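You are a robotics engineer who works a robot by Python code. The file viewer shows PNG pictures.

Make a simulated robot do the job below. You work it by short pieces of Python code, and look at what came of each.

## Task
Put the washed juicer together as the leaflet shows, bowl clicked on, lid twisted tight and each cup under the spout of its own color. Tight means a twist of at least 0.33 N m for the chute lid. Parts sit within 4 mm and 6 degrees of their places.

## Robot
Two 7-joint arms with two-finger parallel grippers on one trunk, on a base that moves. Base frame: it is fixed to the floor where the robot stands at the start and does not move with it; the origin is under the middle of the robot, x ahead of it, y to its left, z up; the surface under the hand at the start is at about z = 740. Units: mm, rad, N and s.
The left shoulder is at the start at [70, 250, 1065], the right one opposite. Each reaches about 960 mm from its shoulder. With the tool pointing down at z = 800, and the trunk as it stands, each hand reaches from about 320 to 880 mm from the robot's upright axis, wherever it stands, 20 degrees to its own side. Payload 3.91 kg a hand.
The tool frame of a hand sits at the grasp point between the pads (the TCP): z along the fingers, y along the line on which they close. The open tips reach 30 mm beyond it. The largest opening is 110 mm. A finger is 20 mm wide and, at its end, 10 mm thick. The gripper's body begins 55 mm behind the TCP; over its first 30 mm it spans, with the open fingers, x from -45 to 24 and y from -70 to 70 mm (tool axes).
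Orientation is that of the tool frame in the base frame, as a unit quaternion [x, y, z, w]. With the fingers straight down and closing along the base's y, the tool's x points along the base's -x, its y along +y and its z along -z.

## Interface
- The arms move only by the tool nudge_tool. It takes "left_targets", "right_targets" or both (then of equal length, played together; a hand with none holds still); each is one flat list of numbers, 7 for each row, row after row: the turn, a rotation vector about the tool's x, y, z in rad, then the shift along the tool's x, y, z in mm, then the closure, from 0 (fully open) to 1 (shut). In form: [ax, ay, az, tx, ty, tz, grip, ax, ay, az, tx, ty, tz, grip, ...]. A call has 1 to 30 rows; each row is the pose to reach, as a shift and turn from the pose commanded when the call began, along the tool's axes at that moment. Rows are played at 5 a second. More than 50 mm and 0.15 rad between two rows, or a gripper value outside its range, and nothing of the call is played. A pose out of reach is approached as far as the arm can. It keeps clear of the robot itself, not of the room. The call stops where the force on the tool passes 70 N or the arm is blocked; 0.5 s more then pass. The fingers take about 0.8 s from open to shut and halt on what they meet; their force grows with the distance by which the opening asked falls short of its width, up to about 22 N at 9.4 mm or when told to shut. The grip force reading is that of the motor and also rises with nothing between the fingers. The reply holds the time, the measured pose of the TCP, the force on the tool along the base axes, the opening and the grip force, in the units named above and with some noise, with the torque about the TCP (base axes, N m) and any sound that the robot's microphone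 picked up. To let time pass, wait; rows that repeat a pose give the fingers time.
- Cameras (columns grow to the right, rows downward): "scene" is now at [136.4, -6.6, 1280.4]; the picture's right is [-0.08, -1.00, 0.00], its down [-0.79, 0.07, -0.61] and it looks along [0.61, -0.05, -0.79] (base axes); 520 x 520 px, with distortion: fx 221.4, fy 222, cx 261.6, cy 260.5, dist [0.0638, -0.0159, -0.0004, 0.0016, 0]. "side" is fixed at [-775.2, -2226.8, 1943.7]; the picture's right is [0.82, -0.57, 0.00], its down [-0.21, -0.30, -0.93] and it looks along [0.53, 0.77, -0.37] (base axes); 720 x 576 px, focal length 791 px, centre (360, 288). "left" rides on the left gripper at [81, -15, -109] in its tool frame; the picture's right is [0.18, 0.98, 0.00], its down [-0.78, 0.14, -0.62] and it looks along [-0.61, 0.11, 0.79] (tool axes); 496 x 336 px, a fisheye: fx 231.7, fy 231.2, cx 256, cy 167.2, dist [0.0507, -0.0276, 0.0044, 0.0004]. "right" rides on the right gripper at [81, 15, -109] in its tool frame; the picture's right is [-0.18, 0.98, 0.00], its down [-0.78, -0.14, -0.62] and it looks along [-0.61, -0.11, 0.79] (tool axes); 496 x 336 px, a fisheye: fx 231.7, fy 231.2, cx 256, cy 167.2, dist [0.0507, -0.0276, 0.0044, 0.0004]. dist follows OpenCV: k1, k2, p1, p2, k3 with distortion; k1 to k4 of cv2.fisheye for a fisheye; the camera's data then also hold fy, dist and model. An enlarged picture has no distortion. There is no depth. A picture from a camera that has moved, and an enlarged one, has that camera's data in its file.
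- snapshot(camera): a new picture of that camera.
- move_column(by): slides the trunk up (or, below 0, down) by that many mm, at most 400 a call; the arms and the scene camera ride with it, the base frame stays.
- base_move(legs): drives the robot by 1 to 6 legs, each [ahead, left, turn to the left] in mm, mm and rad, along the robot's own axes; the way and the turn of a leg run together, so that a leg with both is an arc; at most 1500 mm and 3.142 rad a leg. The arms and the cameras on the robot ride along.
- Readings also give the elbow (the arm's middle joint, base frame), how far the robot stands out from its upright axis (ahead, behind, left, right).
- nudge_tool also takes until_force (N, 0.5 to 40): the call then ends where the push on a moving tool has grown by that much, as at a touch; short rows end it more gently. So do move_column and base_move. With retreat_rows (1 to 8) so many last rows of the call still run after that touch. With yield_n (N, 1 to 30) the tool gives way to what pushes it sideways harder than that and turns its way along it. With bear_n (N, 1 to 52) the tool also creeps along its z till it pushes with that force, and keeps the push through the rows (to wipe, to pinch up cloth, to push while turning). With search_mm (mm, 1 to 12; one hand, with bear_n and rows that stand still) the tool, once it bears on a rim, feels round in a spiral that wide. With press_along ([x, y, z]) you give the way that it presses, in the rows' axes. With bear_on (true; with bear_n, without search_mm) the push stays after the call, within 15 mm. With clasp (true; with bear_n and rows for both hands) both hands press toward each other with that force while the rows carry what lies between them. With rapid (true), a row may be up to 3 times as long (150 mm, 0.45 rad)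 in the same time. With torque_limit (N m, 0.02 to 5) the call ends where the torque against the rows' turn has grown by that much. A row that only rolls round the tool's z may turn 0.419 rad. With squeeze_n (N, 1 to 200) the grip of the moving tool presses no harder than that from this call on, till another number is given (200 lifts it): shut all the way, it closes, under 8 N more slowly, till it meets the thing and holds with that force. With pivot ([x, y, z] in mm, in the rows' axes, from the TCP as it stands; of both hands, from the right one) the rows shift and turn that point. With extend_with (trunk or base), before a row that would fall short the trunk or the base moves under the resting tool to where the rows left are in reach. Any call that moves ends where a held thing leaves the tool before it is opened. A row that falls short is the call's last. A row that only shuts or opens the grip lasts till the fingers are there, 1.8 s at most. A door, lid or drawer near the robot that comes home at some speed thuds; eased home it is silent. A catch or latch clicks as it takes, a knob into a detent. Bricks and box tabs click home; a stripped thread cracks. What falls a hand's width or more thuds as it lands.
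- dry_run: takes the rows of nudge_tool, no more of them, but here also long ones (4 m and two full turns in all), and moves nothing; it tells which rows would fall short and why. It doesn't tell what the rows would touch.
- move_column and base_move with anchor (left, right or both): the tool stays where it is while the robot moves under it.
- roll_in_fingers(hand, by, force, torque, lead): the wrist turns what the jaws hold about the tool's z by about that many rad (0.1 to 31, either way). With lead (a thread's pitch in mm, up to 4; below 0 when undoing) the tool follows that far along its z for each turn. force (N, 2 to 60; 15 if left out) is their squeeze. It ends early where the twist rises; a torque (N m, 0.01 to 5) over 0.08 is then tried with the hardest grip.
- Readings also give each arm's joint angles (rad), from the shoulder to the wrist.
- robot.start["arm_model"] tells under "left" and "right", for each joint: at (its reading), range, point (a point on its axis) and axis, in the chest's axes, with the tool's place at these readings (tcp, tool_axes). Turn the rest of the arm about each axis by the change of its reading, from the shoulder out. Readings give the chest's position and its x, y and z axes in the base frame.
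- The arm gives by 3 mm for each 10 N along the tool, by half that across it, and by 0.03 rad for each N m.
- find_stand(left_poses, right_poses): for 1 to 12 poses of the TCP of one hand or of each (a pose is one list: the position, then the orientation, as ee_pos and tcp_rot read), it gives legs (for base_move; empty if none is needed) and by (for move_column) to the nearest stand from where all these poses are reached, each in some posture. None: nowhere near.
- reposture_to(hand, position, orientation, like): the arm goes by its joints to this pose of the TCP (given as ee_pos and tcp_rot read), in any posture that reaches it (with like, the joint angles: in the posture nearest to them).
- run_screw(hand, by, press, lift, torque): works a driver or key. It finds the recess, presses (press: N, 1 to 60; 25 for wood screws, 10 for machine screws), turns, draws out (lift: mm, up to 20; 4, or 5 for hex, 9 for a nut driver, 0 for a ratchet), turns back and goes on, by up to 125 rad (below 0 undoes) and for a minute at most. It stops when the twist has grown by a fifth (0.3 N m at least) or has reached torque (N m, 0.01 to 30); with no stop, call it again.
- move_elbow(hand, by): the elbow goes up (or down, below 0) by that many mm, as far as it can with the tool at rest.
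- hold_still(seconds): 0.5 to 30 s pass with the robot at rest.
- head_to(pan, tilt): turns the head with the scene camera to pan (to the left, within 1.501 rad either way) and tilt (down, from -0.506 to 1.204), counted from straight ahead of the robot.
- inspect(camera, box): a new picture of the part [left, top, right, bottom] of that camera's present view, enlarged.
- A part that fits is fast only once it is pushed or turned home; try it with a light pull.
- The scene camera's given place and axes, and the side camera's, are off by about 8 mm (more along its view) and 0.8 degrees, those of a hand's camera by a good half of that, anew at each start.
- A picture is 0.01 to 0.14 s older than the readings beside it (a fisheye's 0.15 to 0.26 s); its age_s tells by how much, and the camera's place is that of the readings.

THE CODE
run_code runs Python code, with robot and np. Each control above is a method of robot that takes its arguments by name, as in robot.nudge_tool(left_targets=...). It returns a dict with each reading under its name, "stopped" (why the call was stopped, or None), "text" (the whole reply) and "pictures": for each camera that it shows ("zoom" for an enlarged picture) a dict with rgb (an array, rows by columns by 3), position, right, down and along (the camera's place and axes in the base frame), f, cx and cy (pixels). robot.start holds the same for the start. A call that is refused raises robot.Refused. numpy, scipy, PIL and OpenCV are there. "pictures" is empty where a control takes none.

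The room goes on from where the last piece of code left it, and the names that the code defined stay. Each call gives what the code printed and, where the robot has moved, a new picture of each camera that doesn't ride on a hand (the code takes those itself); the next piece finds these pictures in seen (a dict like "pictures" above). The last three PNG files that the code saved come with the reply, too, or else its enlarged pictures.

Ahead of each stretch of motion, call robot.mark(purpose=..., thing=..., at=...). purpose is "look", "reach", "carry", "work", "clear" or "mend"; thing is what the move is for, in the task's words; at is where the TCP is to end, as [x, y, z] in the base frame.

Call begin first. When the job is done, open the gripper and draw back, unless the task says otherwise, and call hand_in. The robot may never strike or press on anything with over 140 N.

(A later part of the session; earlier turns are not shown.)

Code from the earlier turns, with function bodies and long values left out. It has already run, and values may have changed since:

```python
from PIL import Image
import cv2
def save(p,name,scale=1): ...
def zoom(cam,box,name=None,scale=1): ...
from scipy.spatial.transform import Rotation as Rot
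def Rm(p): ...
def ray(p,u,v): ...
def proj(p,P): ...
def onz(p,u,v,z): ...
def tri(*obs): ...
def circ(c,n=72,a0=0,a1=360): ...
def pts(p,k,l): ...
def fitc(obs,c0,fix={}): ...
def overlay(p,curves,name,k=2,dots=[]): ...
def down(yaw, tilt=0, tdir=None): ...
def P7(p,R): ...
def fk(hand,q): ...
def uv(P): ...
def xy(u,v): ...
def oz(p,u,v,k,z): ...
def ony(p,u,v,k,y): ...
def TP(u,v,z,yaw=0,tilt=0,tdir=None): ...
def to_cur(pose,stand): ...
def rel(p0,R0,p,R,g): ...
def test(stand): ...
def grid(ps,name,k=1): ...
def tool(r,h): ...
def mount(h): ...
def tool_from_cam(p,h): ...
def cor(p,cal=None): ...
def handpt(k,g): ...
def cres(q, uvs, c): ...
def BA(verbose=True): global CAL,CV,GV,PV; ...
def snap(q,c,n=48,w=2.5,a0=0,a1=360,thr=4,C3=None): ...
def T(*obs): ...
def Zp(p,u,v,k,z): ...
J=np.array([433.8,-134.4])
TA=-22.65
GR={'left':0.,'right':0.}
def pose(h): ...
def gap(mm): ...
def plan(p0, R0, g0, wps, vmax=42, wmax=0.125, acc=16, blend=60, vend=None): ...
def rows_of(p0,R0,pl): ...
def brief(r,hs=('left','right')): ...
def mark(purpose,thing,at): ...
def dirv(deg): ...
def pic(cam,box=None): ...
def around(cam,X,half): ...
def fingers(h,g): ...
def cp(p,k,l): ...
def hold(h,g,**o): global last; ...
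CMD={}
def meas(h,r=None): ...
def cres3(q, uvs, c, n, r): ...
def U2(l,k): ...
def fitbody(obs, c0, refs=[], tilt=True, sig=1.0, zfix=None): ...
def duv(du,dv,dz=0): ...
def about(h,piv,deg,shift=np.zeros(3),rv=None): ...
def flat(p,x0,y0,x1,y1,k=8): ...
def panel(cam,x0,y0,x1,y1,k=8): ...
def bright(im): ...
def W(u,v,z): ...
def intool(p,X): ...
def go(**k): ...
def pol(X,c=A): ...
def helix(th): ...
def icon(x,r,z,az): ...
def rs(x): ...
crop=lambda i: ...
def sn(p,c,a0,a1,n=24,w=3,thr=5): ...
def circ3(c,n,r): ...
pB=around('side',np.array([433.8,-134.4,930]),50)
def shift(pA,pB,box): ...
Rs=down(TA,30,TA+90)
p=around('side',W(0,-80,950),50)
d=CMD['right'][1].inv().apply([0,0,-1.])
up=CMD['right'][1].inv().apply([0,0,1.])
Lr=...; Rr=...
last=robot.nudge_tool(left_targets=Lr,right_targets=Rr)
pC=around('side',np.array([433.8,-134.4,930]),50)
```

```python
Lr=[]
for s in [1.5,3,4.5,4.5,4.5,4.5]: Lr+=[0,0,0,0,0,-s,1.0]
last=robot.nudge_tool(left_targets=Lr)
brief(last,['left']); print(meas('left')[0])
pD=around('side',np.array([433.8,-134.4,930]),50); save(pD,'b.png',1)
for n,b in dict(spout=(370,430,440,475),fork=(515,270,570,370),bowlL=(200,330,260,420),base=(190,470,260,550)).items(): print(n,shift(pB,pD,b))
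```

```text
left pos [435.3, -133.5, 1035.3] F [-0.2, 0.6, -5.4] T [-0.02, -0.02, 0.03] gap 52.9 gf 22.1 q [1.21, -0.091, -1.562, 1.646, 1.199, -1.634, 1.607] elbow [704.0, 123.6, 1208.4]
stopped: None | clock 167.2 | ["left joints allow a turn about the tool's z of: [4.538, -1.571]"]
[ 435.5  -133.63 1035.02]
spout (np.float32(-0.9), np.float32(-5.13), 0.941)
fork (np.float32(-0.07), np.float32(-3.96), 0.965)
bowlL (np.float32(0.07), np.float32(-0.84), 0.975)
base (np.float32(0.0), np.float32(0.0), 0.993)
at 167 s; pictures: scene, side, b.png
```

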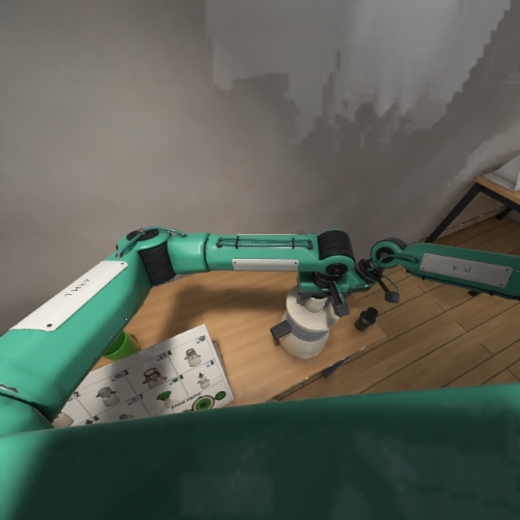

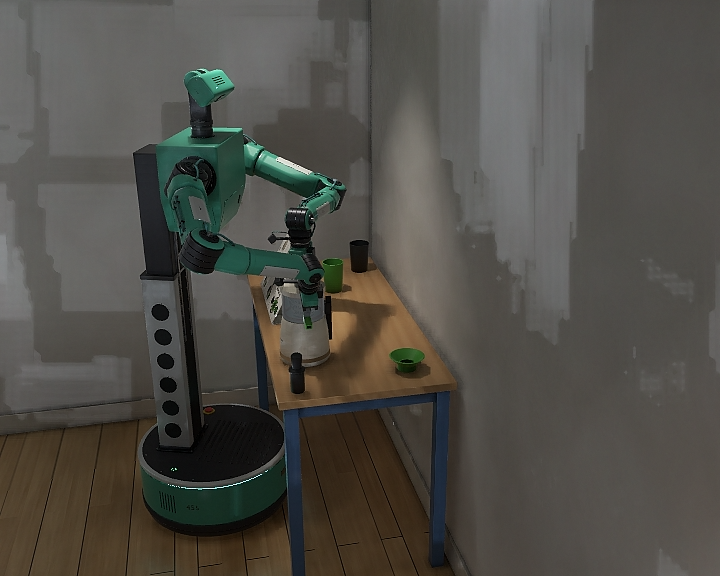

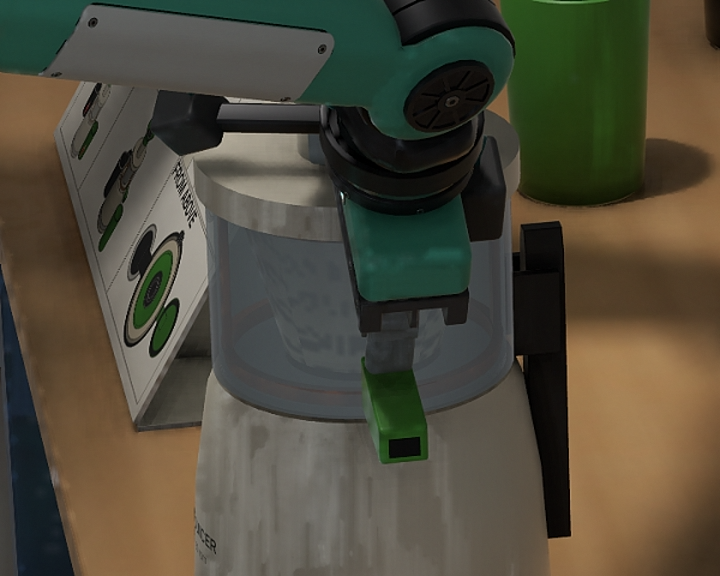

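```python
def crop(p,b,k=4,g=1.8):
    x0,y0,x1,y1=b; im=np.asarray(p['rgb']).astype(np.float32)[y0:y1,x0:x1]
    im=255*(im/255)**(1/g)
    return cv2.resize(im,None,fx=k,fy=k,interpolation=cv2.INTER_CUBIC).clip(0,255).astype(np.uint8)
rows=[np.hstack([crop(q,(195,335,375,435),3),crop(q,(410,335,590,435),3)]) for q in (pB,pD)]
Image.fromarray(np.vstack(rows)).save('a.png')
p3=pic('right'); save(p3,'c.png',2)
p4=pic('left'); save(p4,'d.png',2)
```

```text
at 167 s; pictures: a.png, c.png, d.png
```

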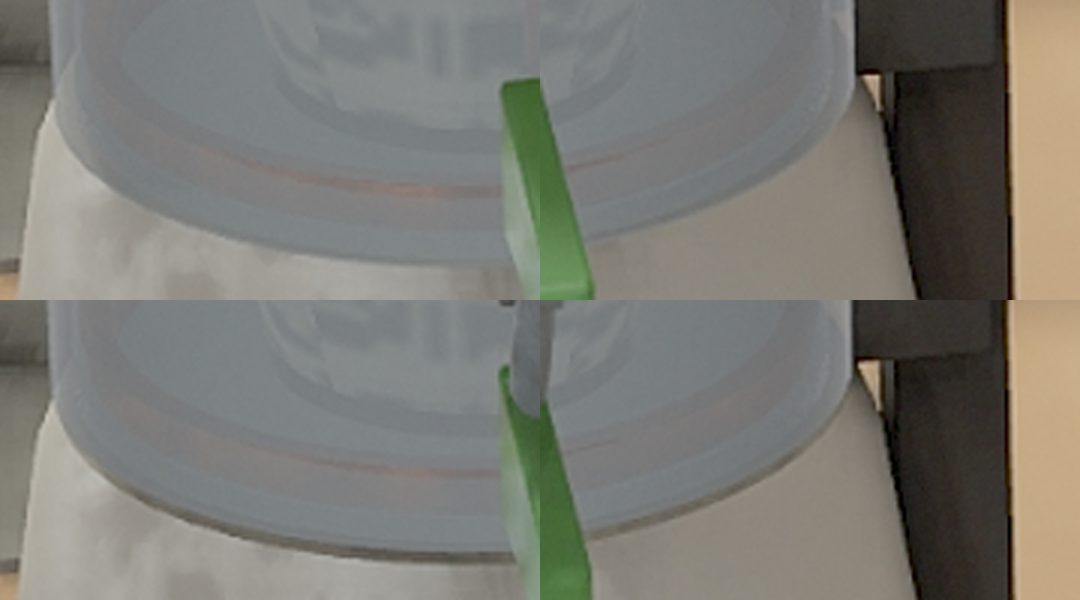

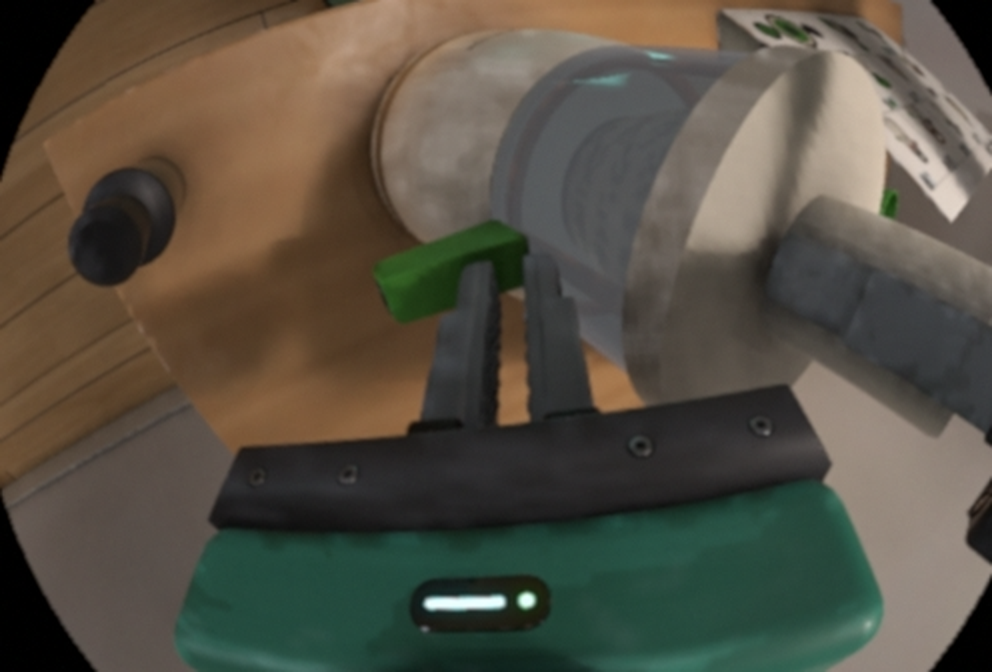

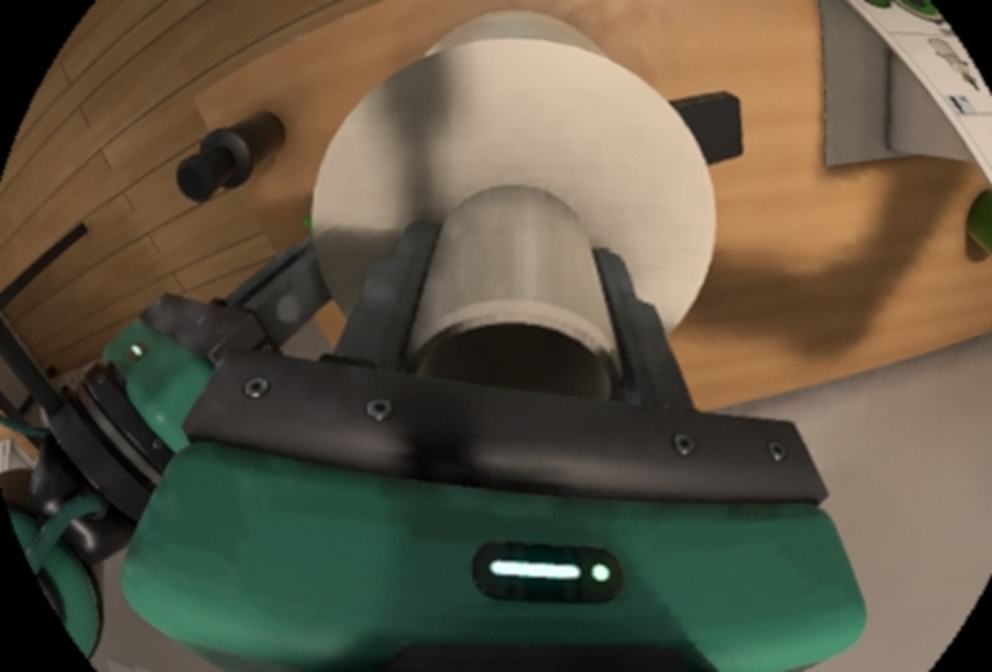

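```python
ax=lambda z:np.array([J[0],J[1],z])
overlay(cor(pB),[circ([J[0],J[1],895.7,69]),circ([J[0],J[1],999.6,73.9]),circ([J[0],J[1],985,73.9]),np.array([W(0,-r,z) for r in (70,90,110,124) for z in (896,904,912)]),np.array([W(84+a,b,955) for a in(-8,0,8) for b in (-10,0,10)])],'a.png',2)
```

```text
at 167 s; pictures: a.png
```

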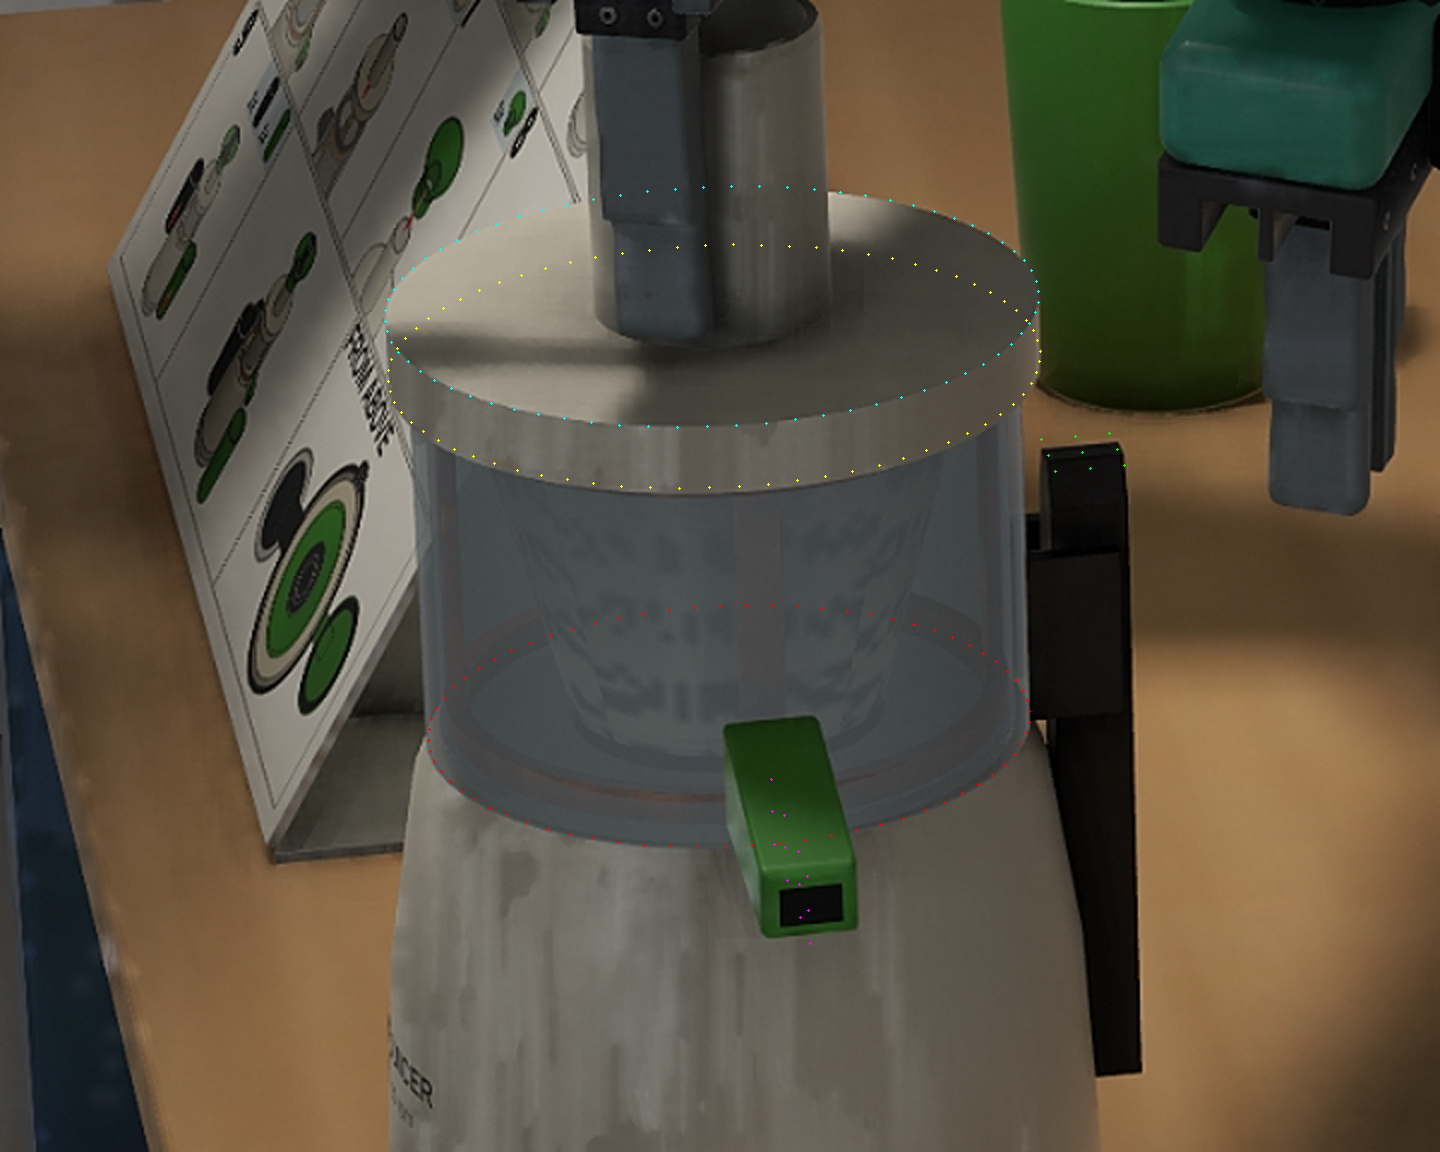

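```python
ms=[pose('left') for _ in range(6)]
tL=np.mean([m[0] for m in ms],0); RL=Rot.concatenate([m[1] for m in ms]).mean(); CMD['left']=(tL,RL); print(tL,RL.apply([0,0,1]))
GR['left']=1.0
mark('mend','bowl',tL+[0,0,115])
go(right=[(W(0,-182,985),Rs,gap(10))],dry=True)
go(left=[(tL+[0,0,115],RL,1.0)],dry=True)
```

```text
[ 435.69 -133.75 1034.74] [ 0.   -0.01 -1.  ]
DRY 5 rows: right hand would fall short: row 4, 5 (row 4: joint 7 at its end (1 is at the shoulder); short by 5.0 mm and 0.0 rad; another posture of the arm reaches the last pose; with extend_with the robot looks for a place from which the rows are in reach)
DRY 5 rows: every row is in reach
at 167 s; pictures: scene, side
```

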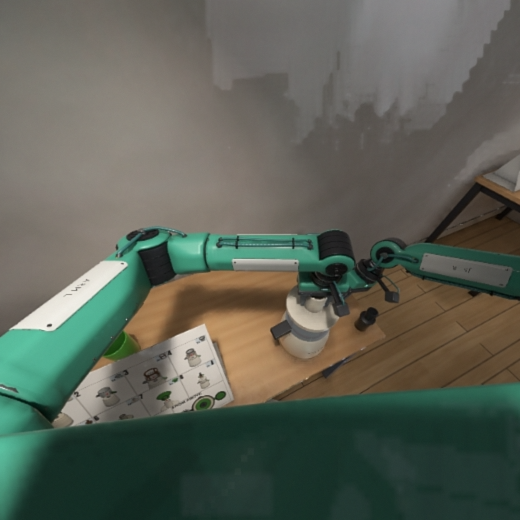

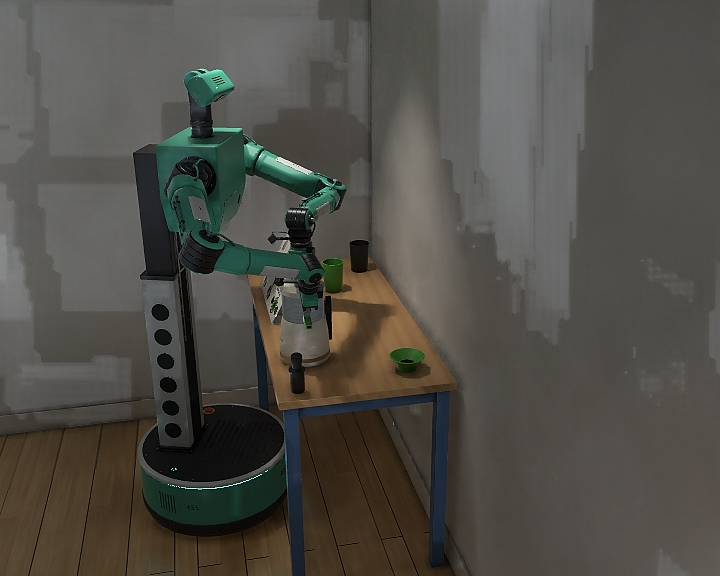

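```python
Rr2=down(TA-15,30,TA+90)
mark('mend','bowl',tL+[0,0,115])
go(right=[(W(0,-184,985),Rr2,gap(10))])
go(left=[(tL+[0,0,115],RL,1.0)],pk=dict(vmax=30,acc=10))
pE=around('side',np.array([433.8,-134.4,960]),55); save(pE,'b.png',1)
p3=pic('right'); save(p3,'c.png',2)
```

```text
right pos [362.9, -304.4, 985.5] F [0.4, 0.2, 0.1] T [0.01, -0.02, -0.02] gap 9.7 gf 0.0 q [1.082, 1.237, -1.503, 1.805, -1.269, 1.141, -2.833] elbow [-16.9, -323.7, 1280.3]
stopped: None | clock 168.7 | ["right joints allow a turn about the tool's z of: [5.934, -0.175]"]
right meas [ 362.77 -303.98  986.41] err [-0.17  0.23  1.41] [ 0.16 -0.14  0.19]
left pos [433.3, -133.3, 1150.8] F [-0.5, 0.2, -7.7] T [0.0, 0.01, 0.03] gap 52.9 gf 21.6 q [1.391, -0.11, -1.44, 1.698, 1.395, -1.737, 1.663] elbow [714.2, 104.1, 1283.6]
stopped: None | clock 170.5 | ["left joints allow a turn about the tool's z of: [4.538, -1.396]"]
left meas [ 433.5  -133.27 1150.82] err [-2.19  0.48  1.08] [-0.15 -0.09 -0.05]
at 170 s; pictures: scene, side, b.png, c.png
```

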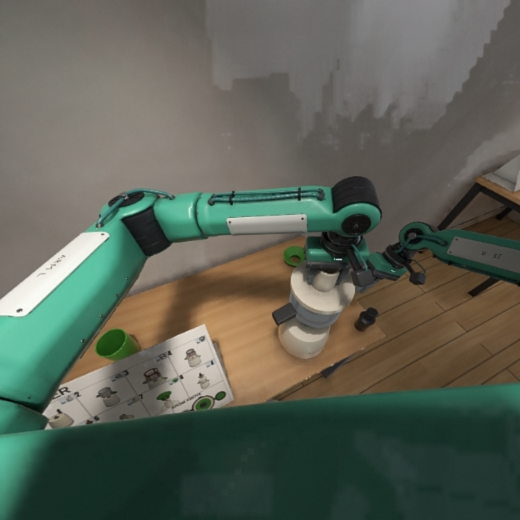

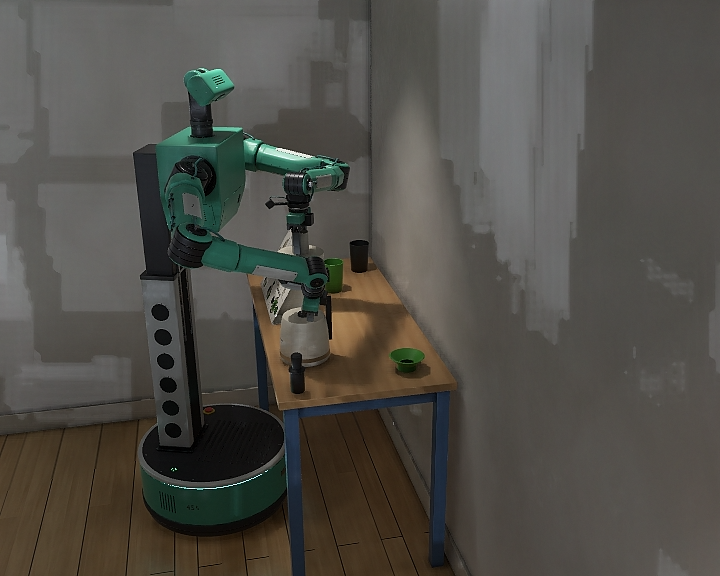

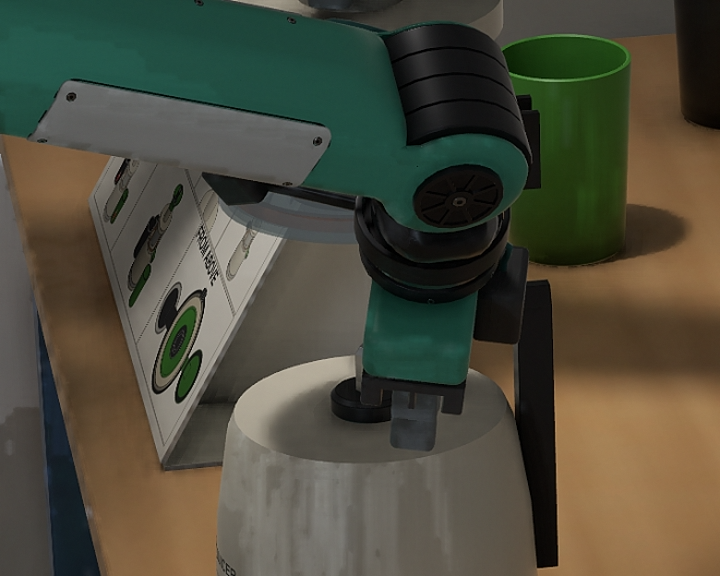

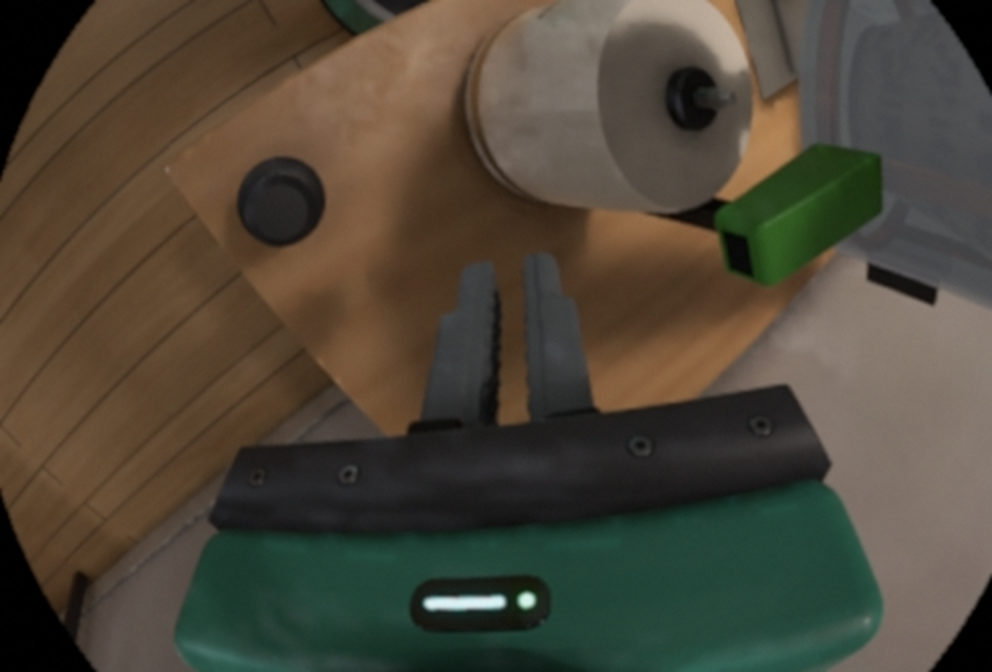

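```python
SEAT=np.array([434.7,-134.3,1032.9])
mark('mend','bowl',SEAT+[0,0,12])
go(left=[(SEAT+[0,0,52],RL,1.0)],pk=dict(vmax=30,acc=10),gain=0)
t,R=meas('left'); e=t-(SEAT+[0,0,52]); print(e)
CMD['left']=(t,R)
go(left=[(SEAT+[0,0,13],RL,1.0)],pk=dict(vmax=5,acc=10),opts=dict(until_force=8))
pF=around('side',np.array([433.8,-134.4,930]),50); save(pF,'b.png',1)
pS=around('scene',np.array([433.8,-134.4,915]),36); save(pS,'a.png',2)
p3=around('right',np.array([433.8,-134.4,915]),110); save(p3,'c.png',2)
```

```text
left pos [433.7, -135.0, 1086.5] F [-0.3, -0.9, -6.7] T [0.0, 0.0, -0.03] gap 52.9 gf 21.7 q [1.311, -0.098, -1.534, 1.676, 1.304, -1.653, 1.641] elbow [716.7, 108.9, 1253.1]
stopped: None | clock 171.7 | ["left joints allow a turn about the tool's z of: [4.538, -1.396]"]
left meas [ 434.1  -134.27 1086.11] err [-0.6   0.03  1.21] [-0.17 -0.02  0.01]
[-0.6   0.03  1.21]
left pos [437.0, -135.1, 1044.1] F [0.7, 0.8, -7.0] T [0.07, 0.06, -0.01] gap 52.9 gf 21.4 q [1.271, -0.096, -1.593, 1.644, 1.262, -1.595, 1.625] elbow [711.9, 115.7, 1232.4]
stopped: None | clock 174.1 | ["left joints allow a turn about the tool's z of: [4.538, -1.571]"]
left meas [ 436.05 -134.47 1043.53] err [ 1.35 -0.17 -2.37] [ 0.17 -0.03  0.14]
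at 174 s; pictures: scene, side, b.png, a.png, c.png
```

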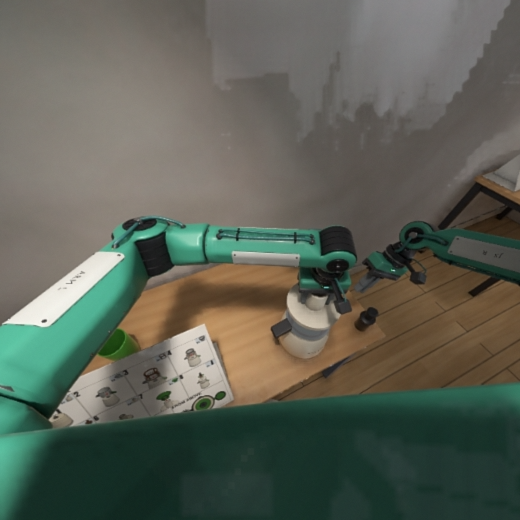

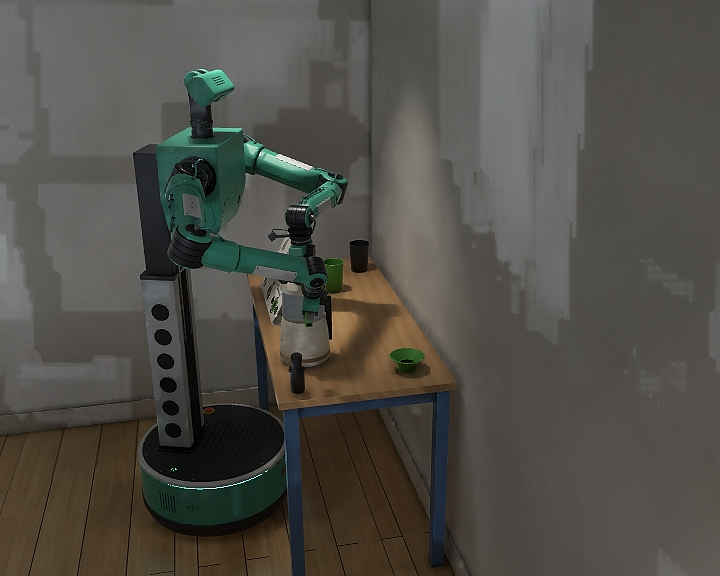

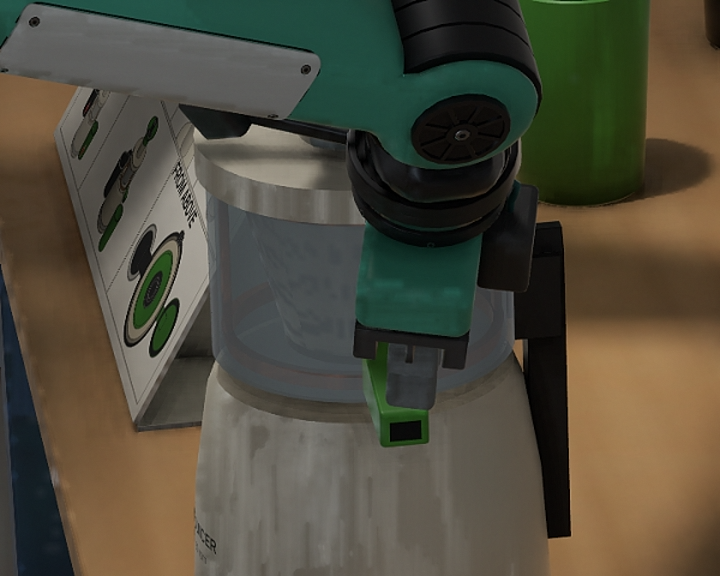

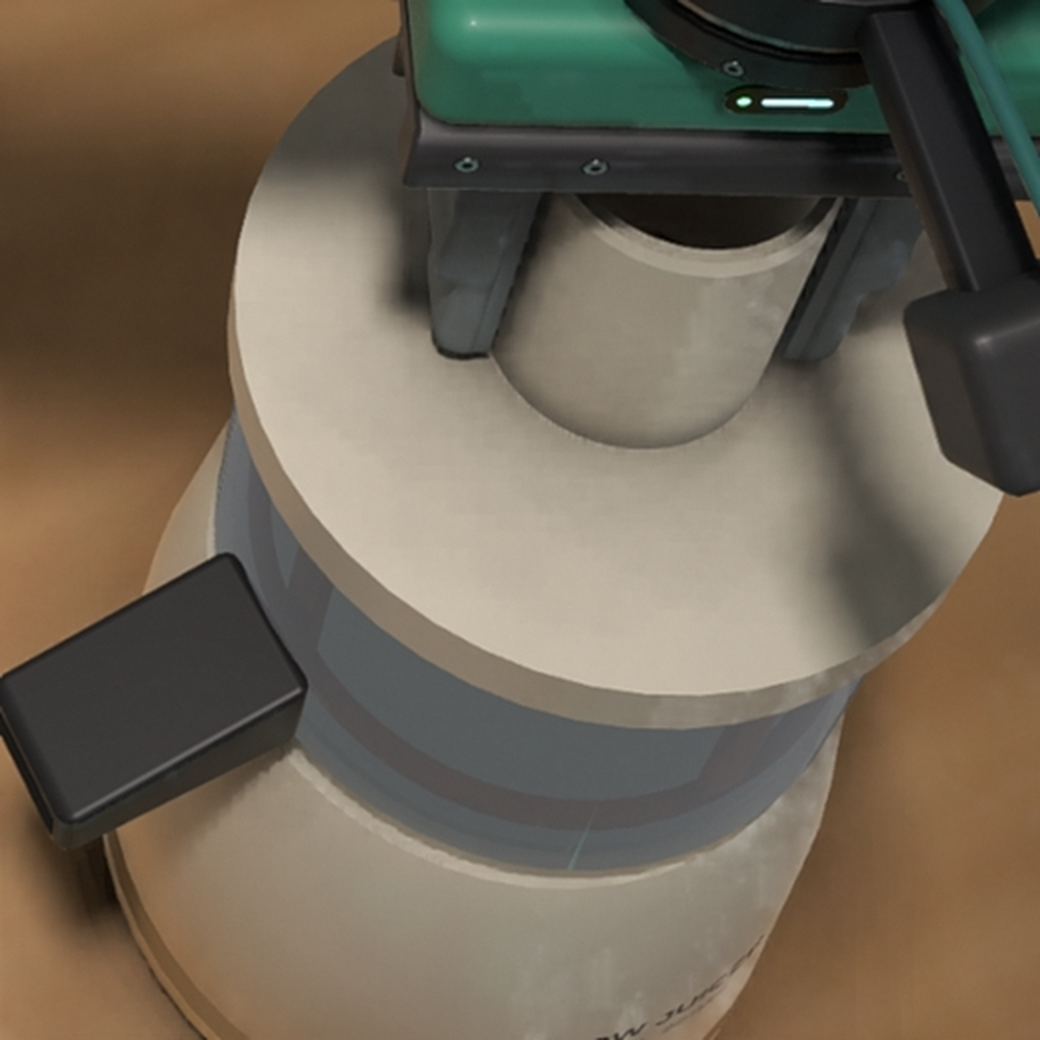

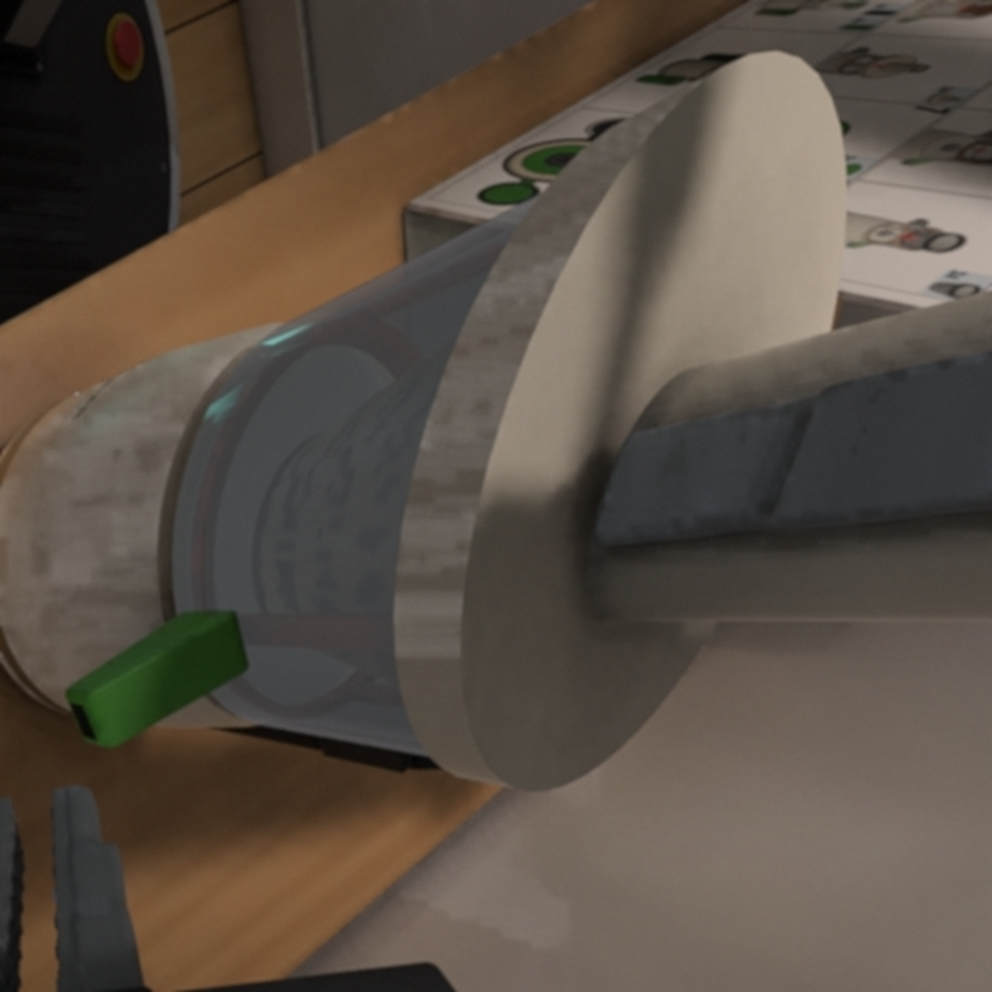

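```python
cb=[J[0],J[1],895.7,69]; cw=[J[0],J[1],906.5,69.7]; cl=[J[0],J[1],1010.3,73.9]
overlay(cor(pF),[circ(cb),circ(cw),circ(cl)],'b.png',2)
overlay(cor(pS),[circ(cb),circ(cw),circ(cl)],'a.png',2)
overlay(cor(p3),[circ(cb),circ(cw),circ(cl)],'c.png',2)
```

```text
at 174 s; pictures: b.png, a.png, c.png
```

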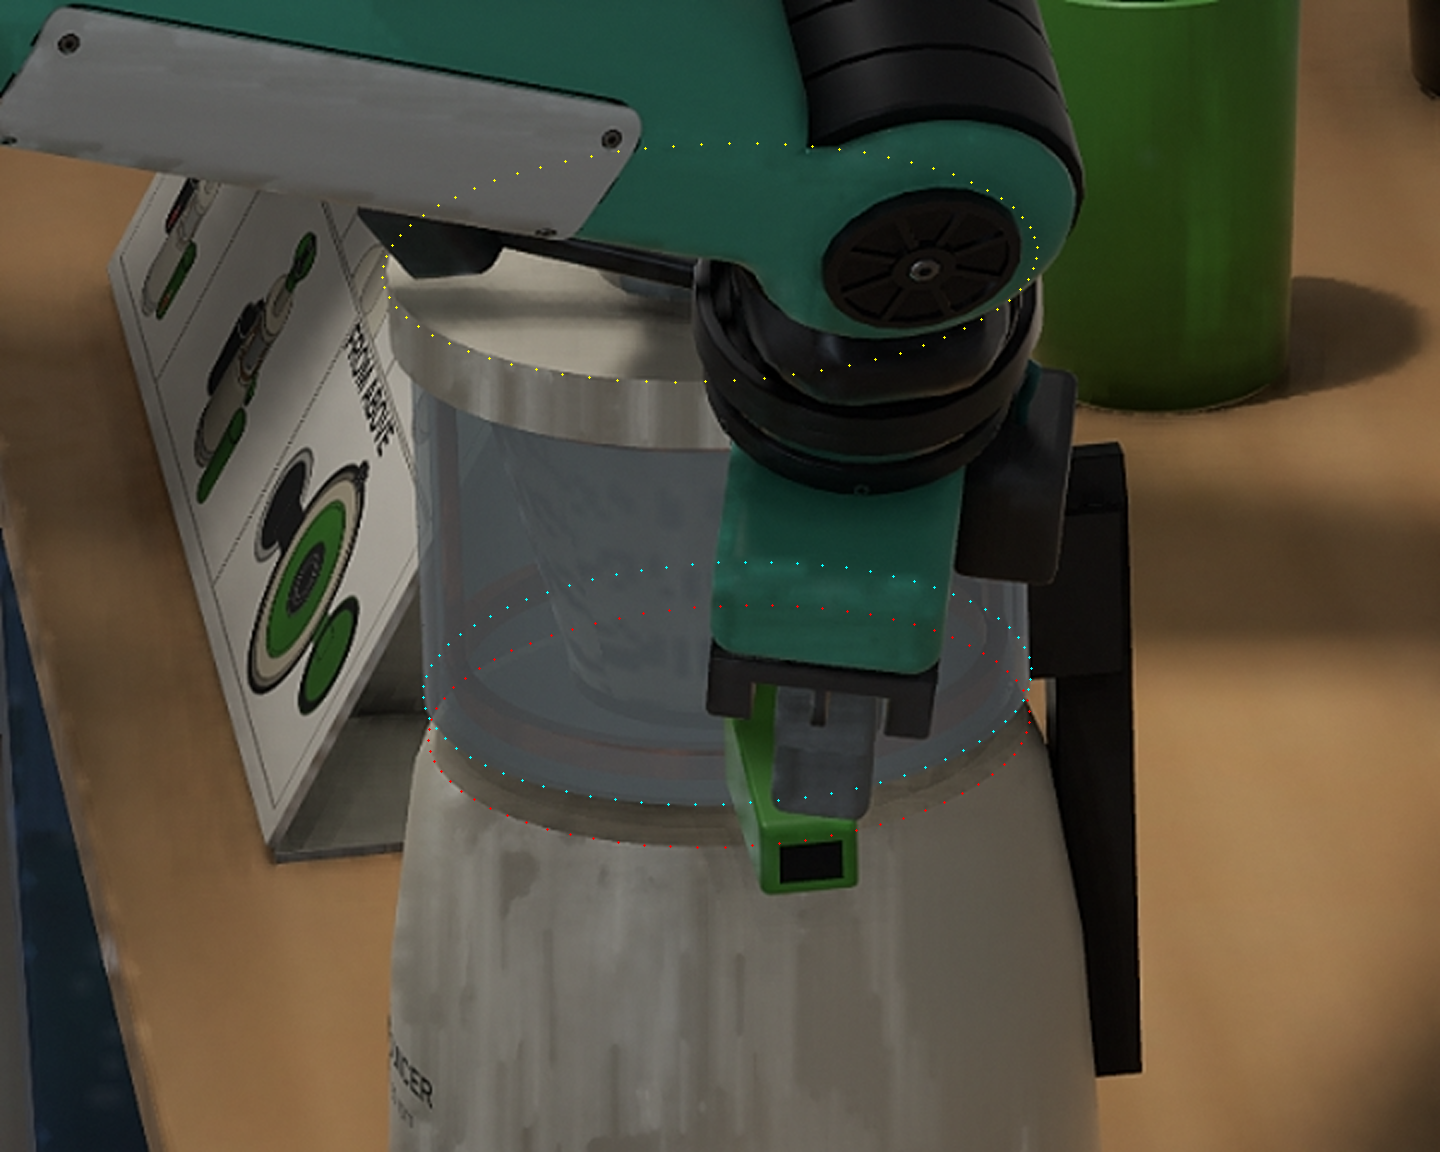

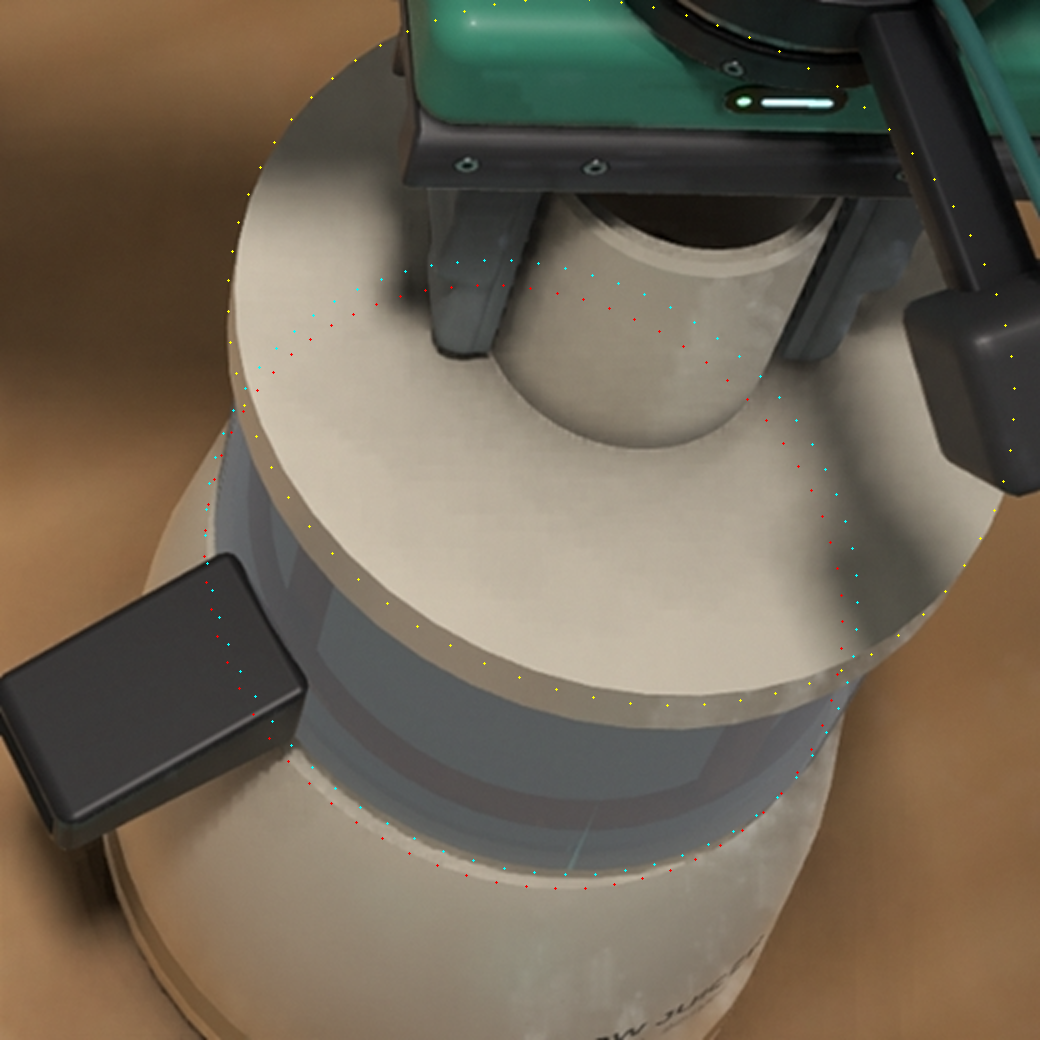

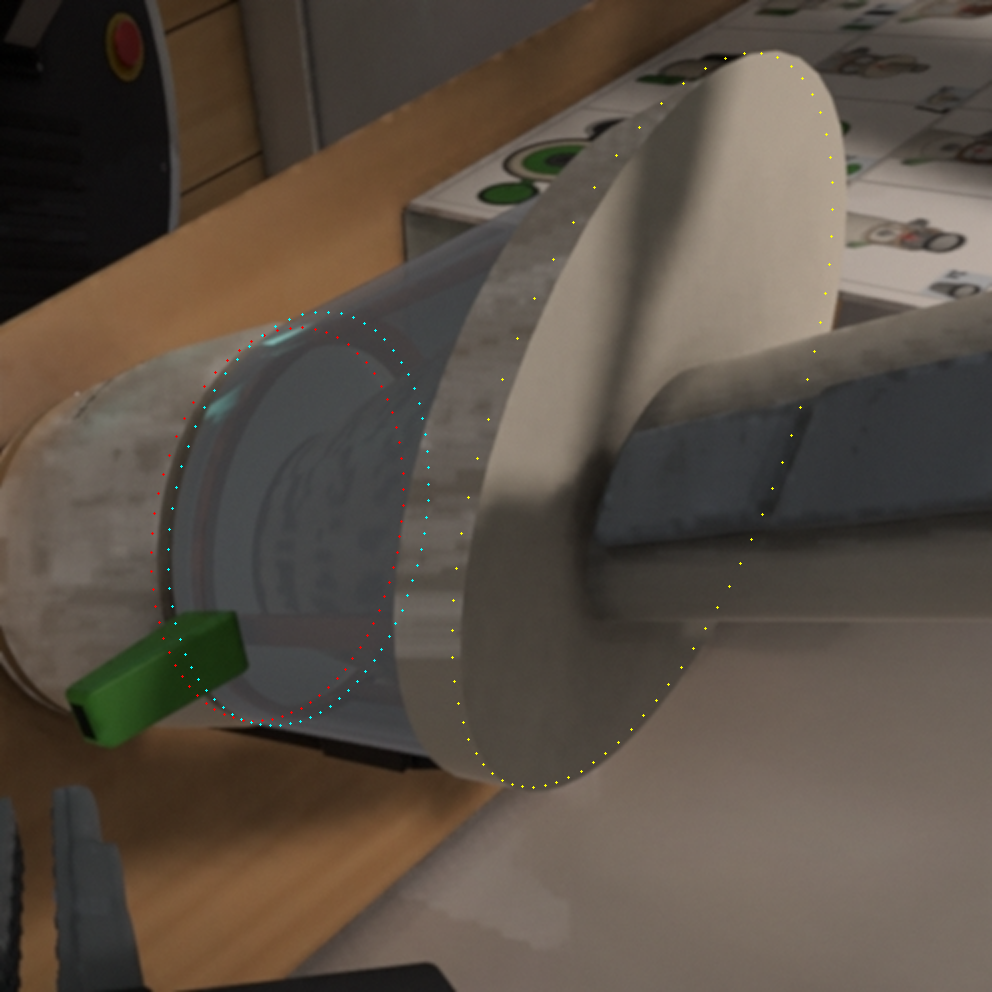

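```python
mark('mend','bowl',SEAT)
def sounds(r): return [l for l in r['text'].split('\n') if not l.startswith(('left','right','clock','trunk travel','robot x','stands out','chest','head pan'))]
def sp(p): 
    a=cv2.cvtColor(np.asarray(pB['rgb']).astype(np.uint8),cv2.COLOR_RGB2GRAY).astype(np.float32); b=cv2.cvtColor(np.asarray(p['rgb']).astype(np.uint8),cv2.COLOR_RGB2GRAY).astype(np.float32)
    t=a[438:466,384:427]; s=b[400:480,370:440]; r=cv2.matchTemplate(s,t,cv2.TM_CCOEFF_NORMED); _,v,_,(i,j)=cv2.minMaxLoc(r)
    f=lambda a,b,c:0.5*(a-c)/(a-2*b+c)
    return round(float(i+f(*r[j,i-1:i+2])+370-384)/2.15,2), round(-float(j+f(*r[j-1:j+2,i])+400-438)/2.0,2)
print('spout du,dz',sp(pF))
Ri=CMD['left'][1].inv()
for k,st_ in enumerate([2.5,2,1.5,1.2,1.2,1.2,1.2,1.2]):
    d=Ri.apply([-0.3 if k<2 else 0,0,-st_])
    last=robot.nudge_tool(left_targets=[0,0,0,*[float(x) for x in d],1.0])
    s_=sp(around('side',np.array([433.8,-134.4,930]),50))
    print(k,last['left_ee_pos'],last['left_wrist_force'],last['left_ft_torque'],s_,sounds(last),last['clock'])
    if last['left_wrist_force'][2]>-2.5 or sounds(last): break
```

```text
spout du,dz (0.01, 10.88)
0 [435.5, -135.7, 1042.3] [0.1, -0.1, -7.7] [-0.01, 0.0, -0.02] (-0.48, 9.61) [] 174.6
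1 [434.5, -134.8, 1040.0] [0.5, -0.2, -6.7] [-0.04, 0.0, 0.02] (-0.55, 6.49) [] 175.1
2 [434.6, -134.9, 1038.9] [0.1, -0.4, -7.8] [0.0, -0.02, -0.01] (-0.32, 4.95) [] 175.6
3 [434.4, -134.4, 1037.0] [0.2, -0.2, -7.4] [0.01, -0.05, -0.03] (-0.51, 4.07) [] 176.1
4 [435.6, -133.9, 1035.6] [0.4, 0.7, -7.1] [0.07, -0.07, 0.0] (-0.04, 2.47) [] 176.6
5 [435.5, -133.7, 1035.6] [0.9, -0.2, -5.6] [-0.03, -0.13, -0.02] (-0.02, 2.08) [] 177.0
6 [434.5, -134.0, 1034.0] [0.6, -0.7, -4.0] [-0.09, -0.12, -0.01] (-0.02, 1.4) [] 177.5
7 [434.8, -134.1, 1033.6] [0.6, 0.4, -2.5] [-0.1, -0.15, -0.02] (-0.24, 1.34) [] 178.0
at 178 s; pictures: scene, side, 523_zoom.png, 526_zoom.png, 529_zoom.png
```

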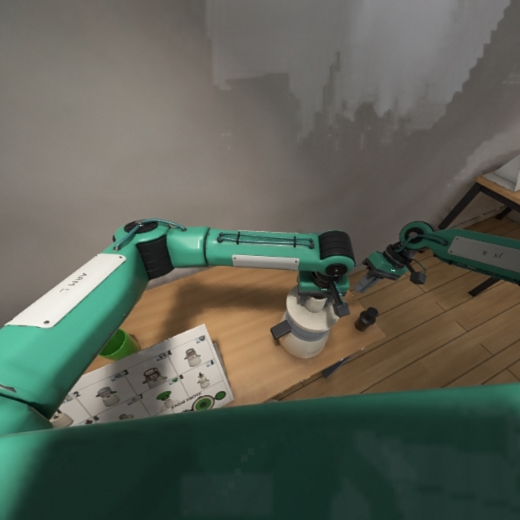

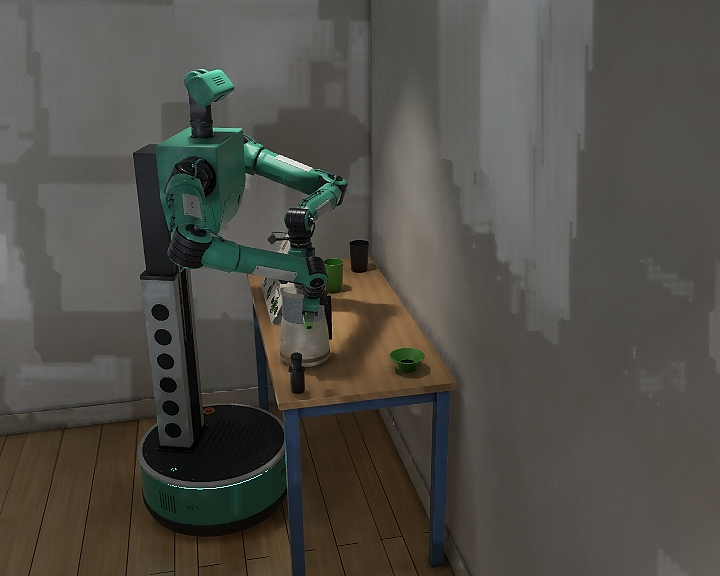

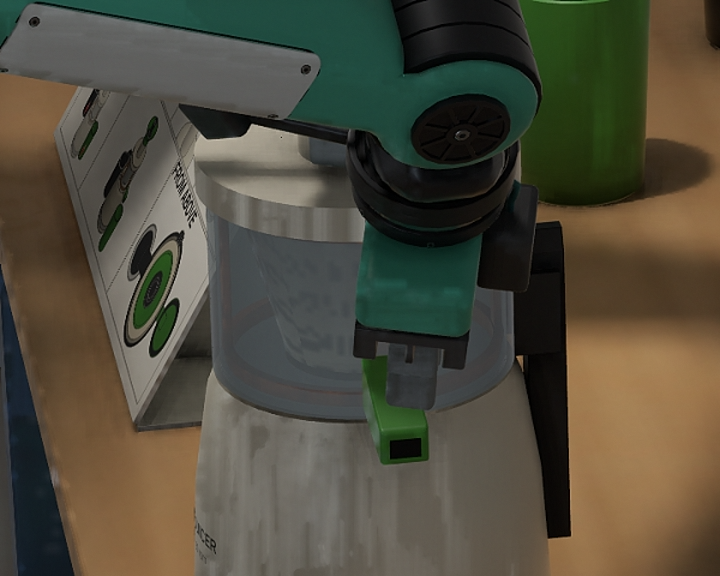

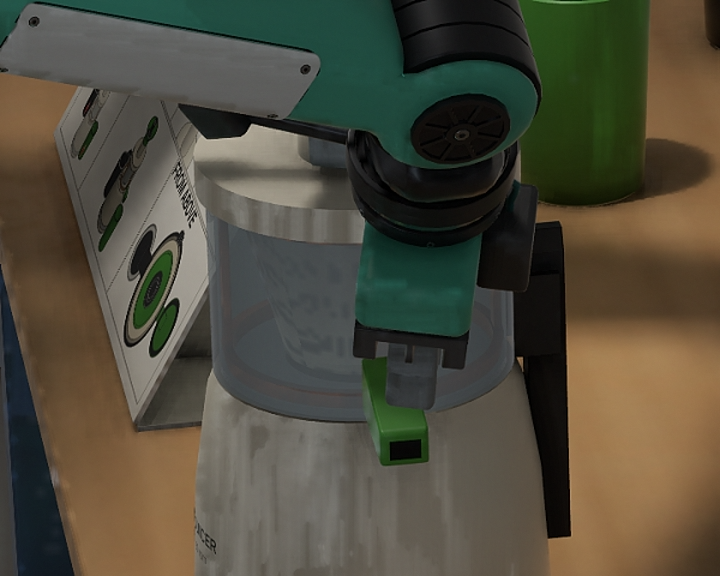

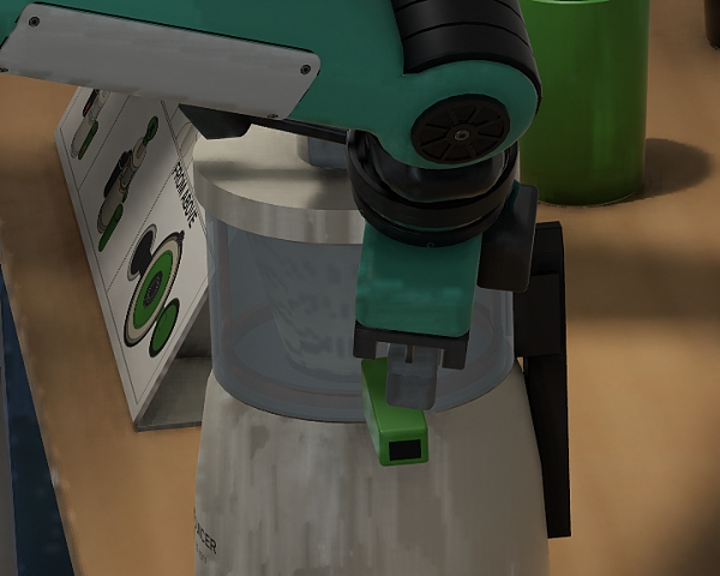

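```python
for k,st_ in enumerate([1.2,1.5,2,2.5,3]):
    last=robot.nudge_tool(left_targets=[0,0,0,0,0,st_,1.0])
    s_=sp(around('side',np.array([433.8,-134.4,930]),50))
    print(k,last['left_ee_pos'],last['left_wrist_force'],last['left_ft_torque'],s_,sounds(last),last['clock'])
    if sounds(last): break
save(pic('right'),'c.png',1)
```

```text
0 [434.9, -134.3, 1033.5] [-0.4, 1.8, -0.5] [-0.03, -0.14, -0.03] (-0.1, 1.02) [] 178.3
1 [434.8, -134.2, 1034.3] [1.3, 3.3, 7.2] [0.17, -0.19, -0.02] (0.0, 0.35) [] 178.7
2 [434.8, -134.3, 1034.3] [1.5, 2.5, 8.4] [0.1, -0.15, 0.04] (0.56, 0.13) [] 179.1
3 [434.7, -134.3, 1034.3] [4.4, 2.2, 13.1] [0.07, -0.04, -0.02] (0.56, 0.13) [] 179.5
4 [434.7, -134.3, 1034.3] [3.9, 3.0, 19.3] [0.06, -0.12, -0.01] (0.56, 0.13) [] 180.0
at 180 s; pictures: scene, side, c.png
```

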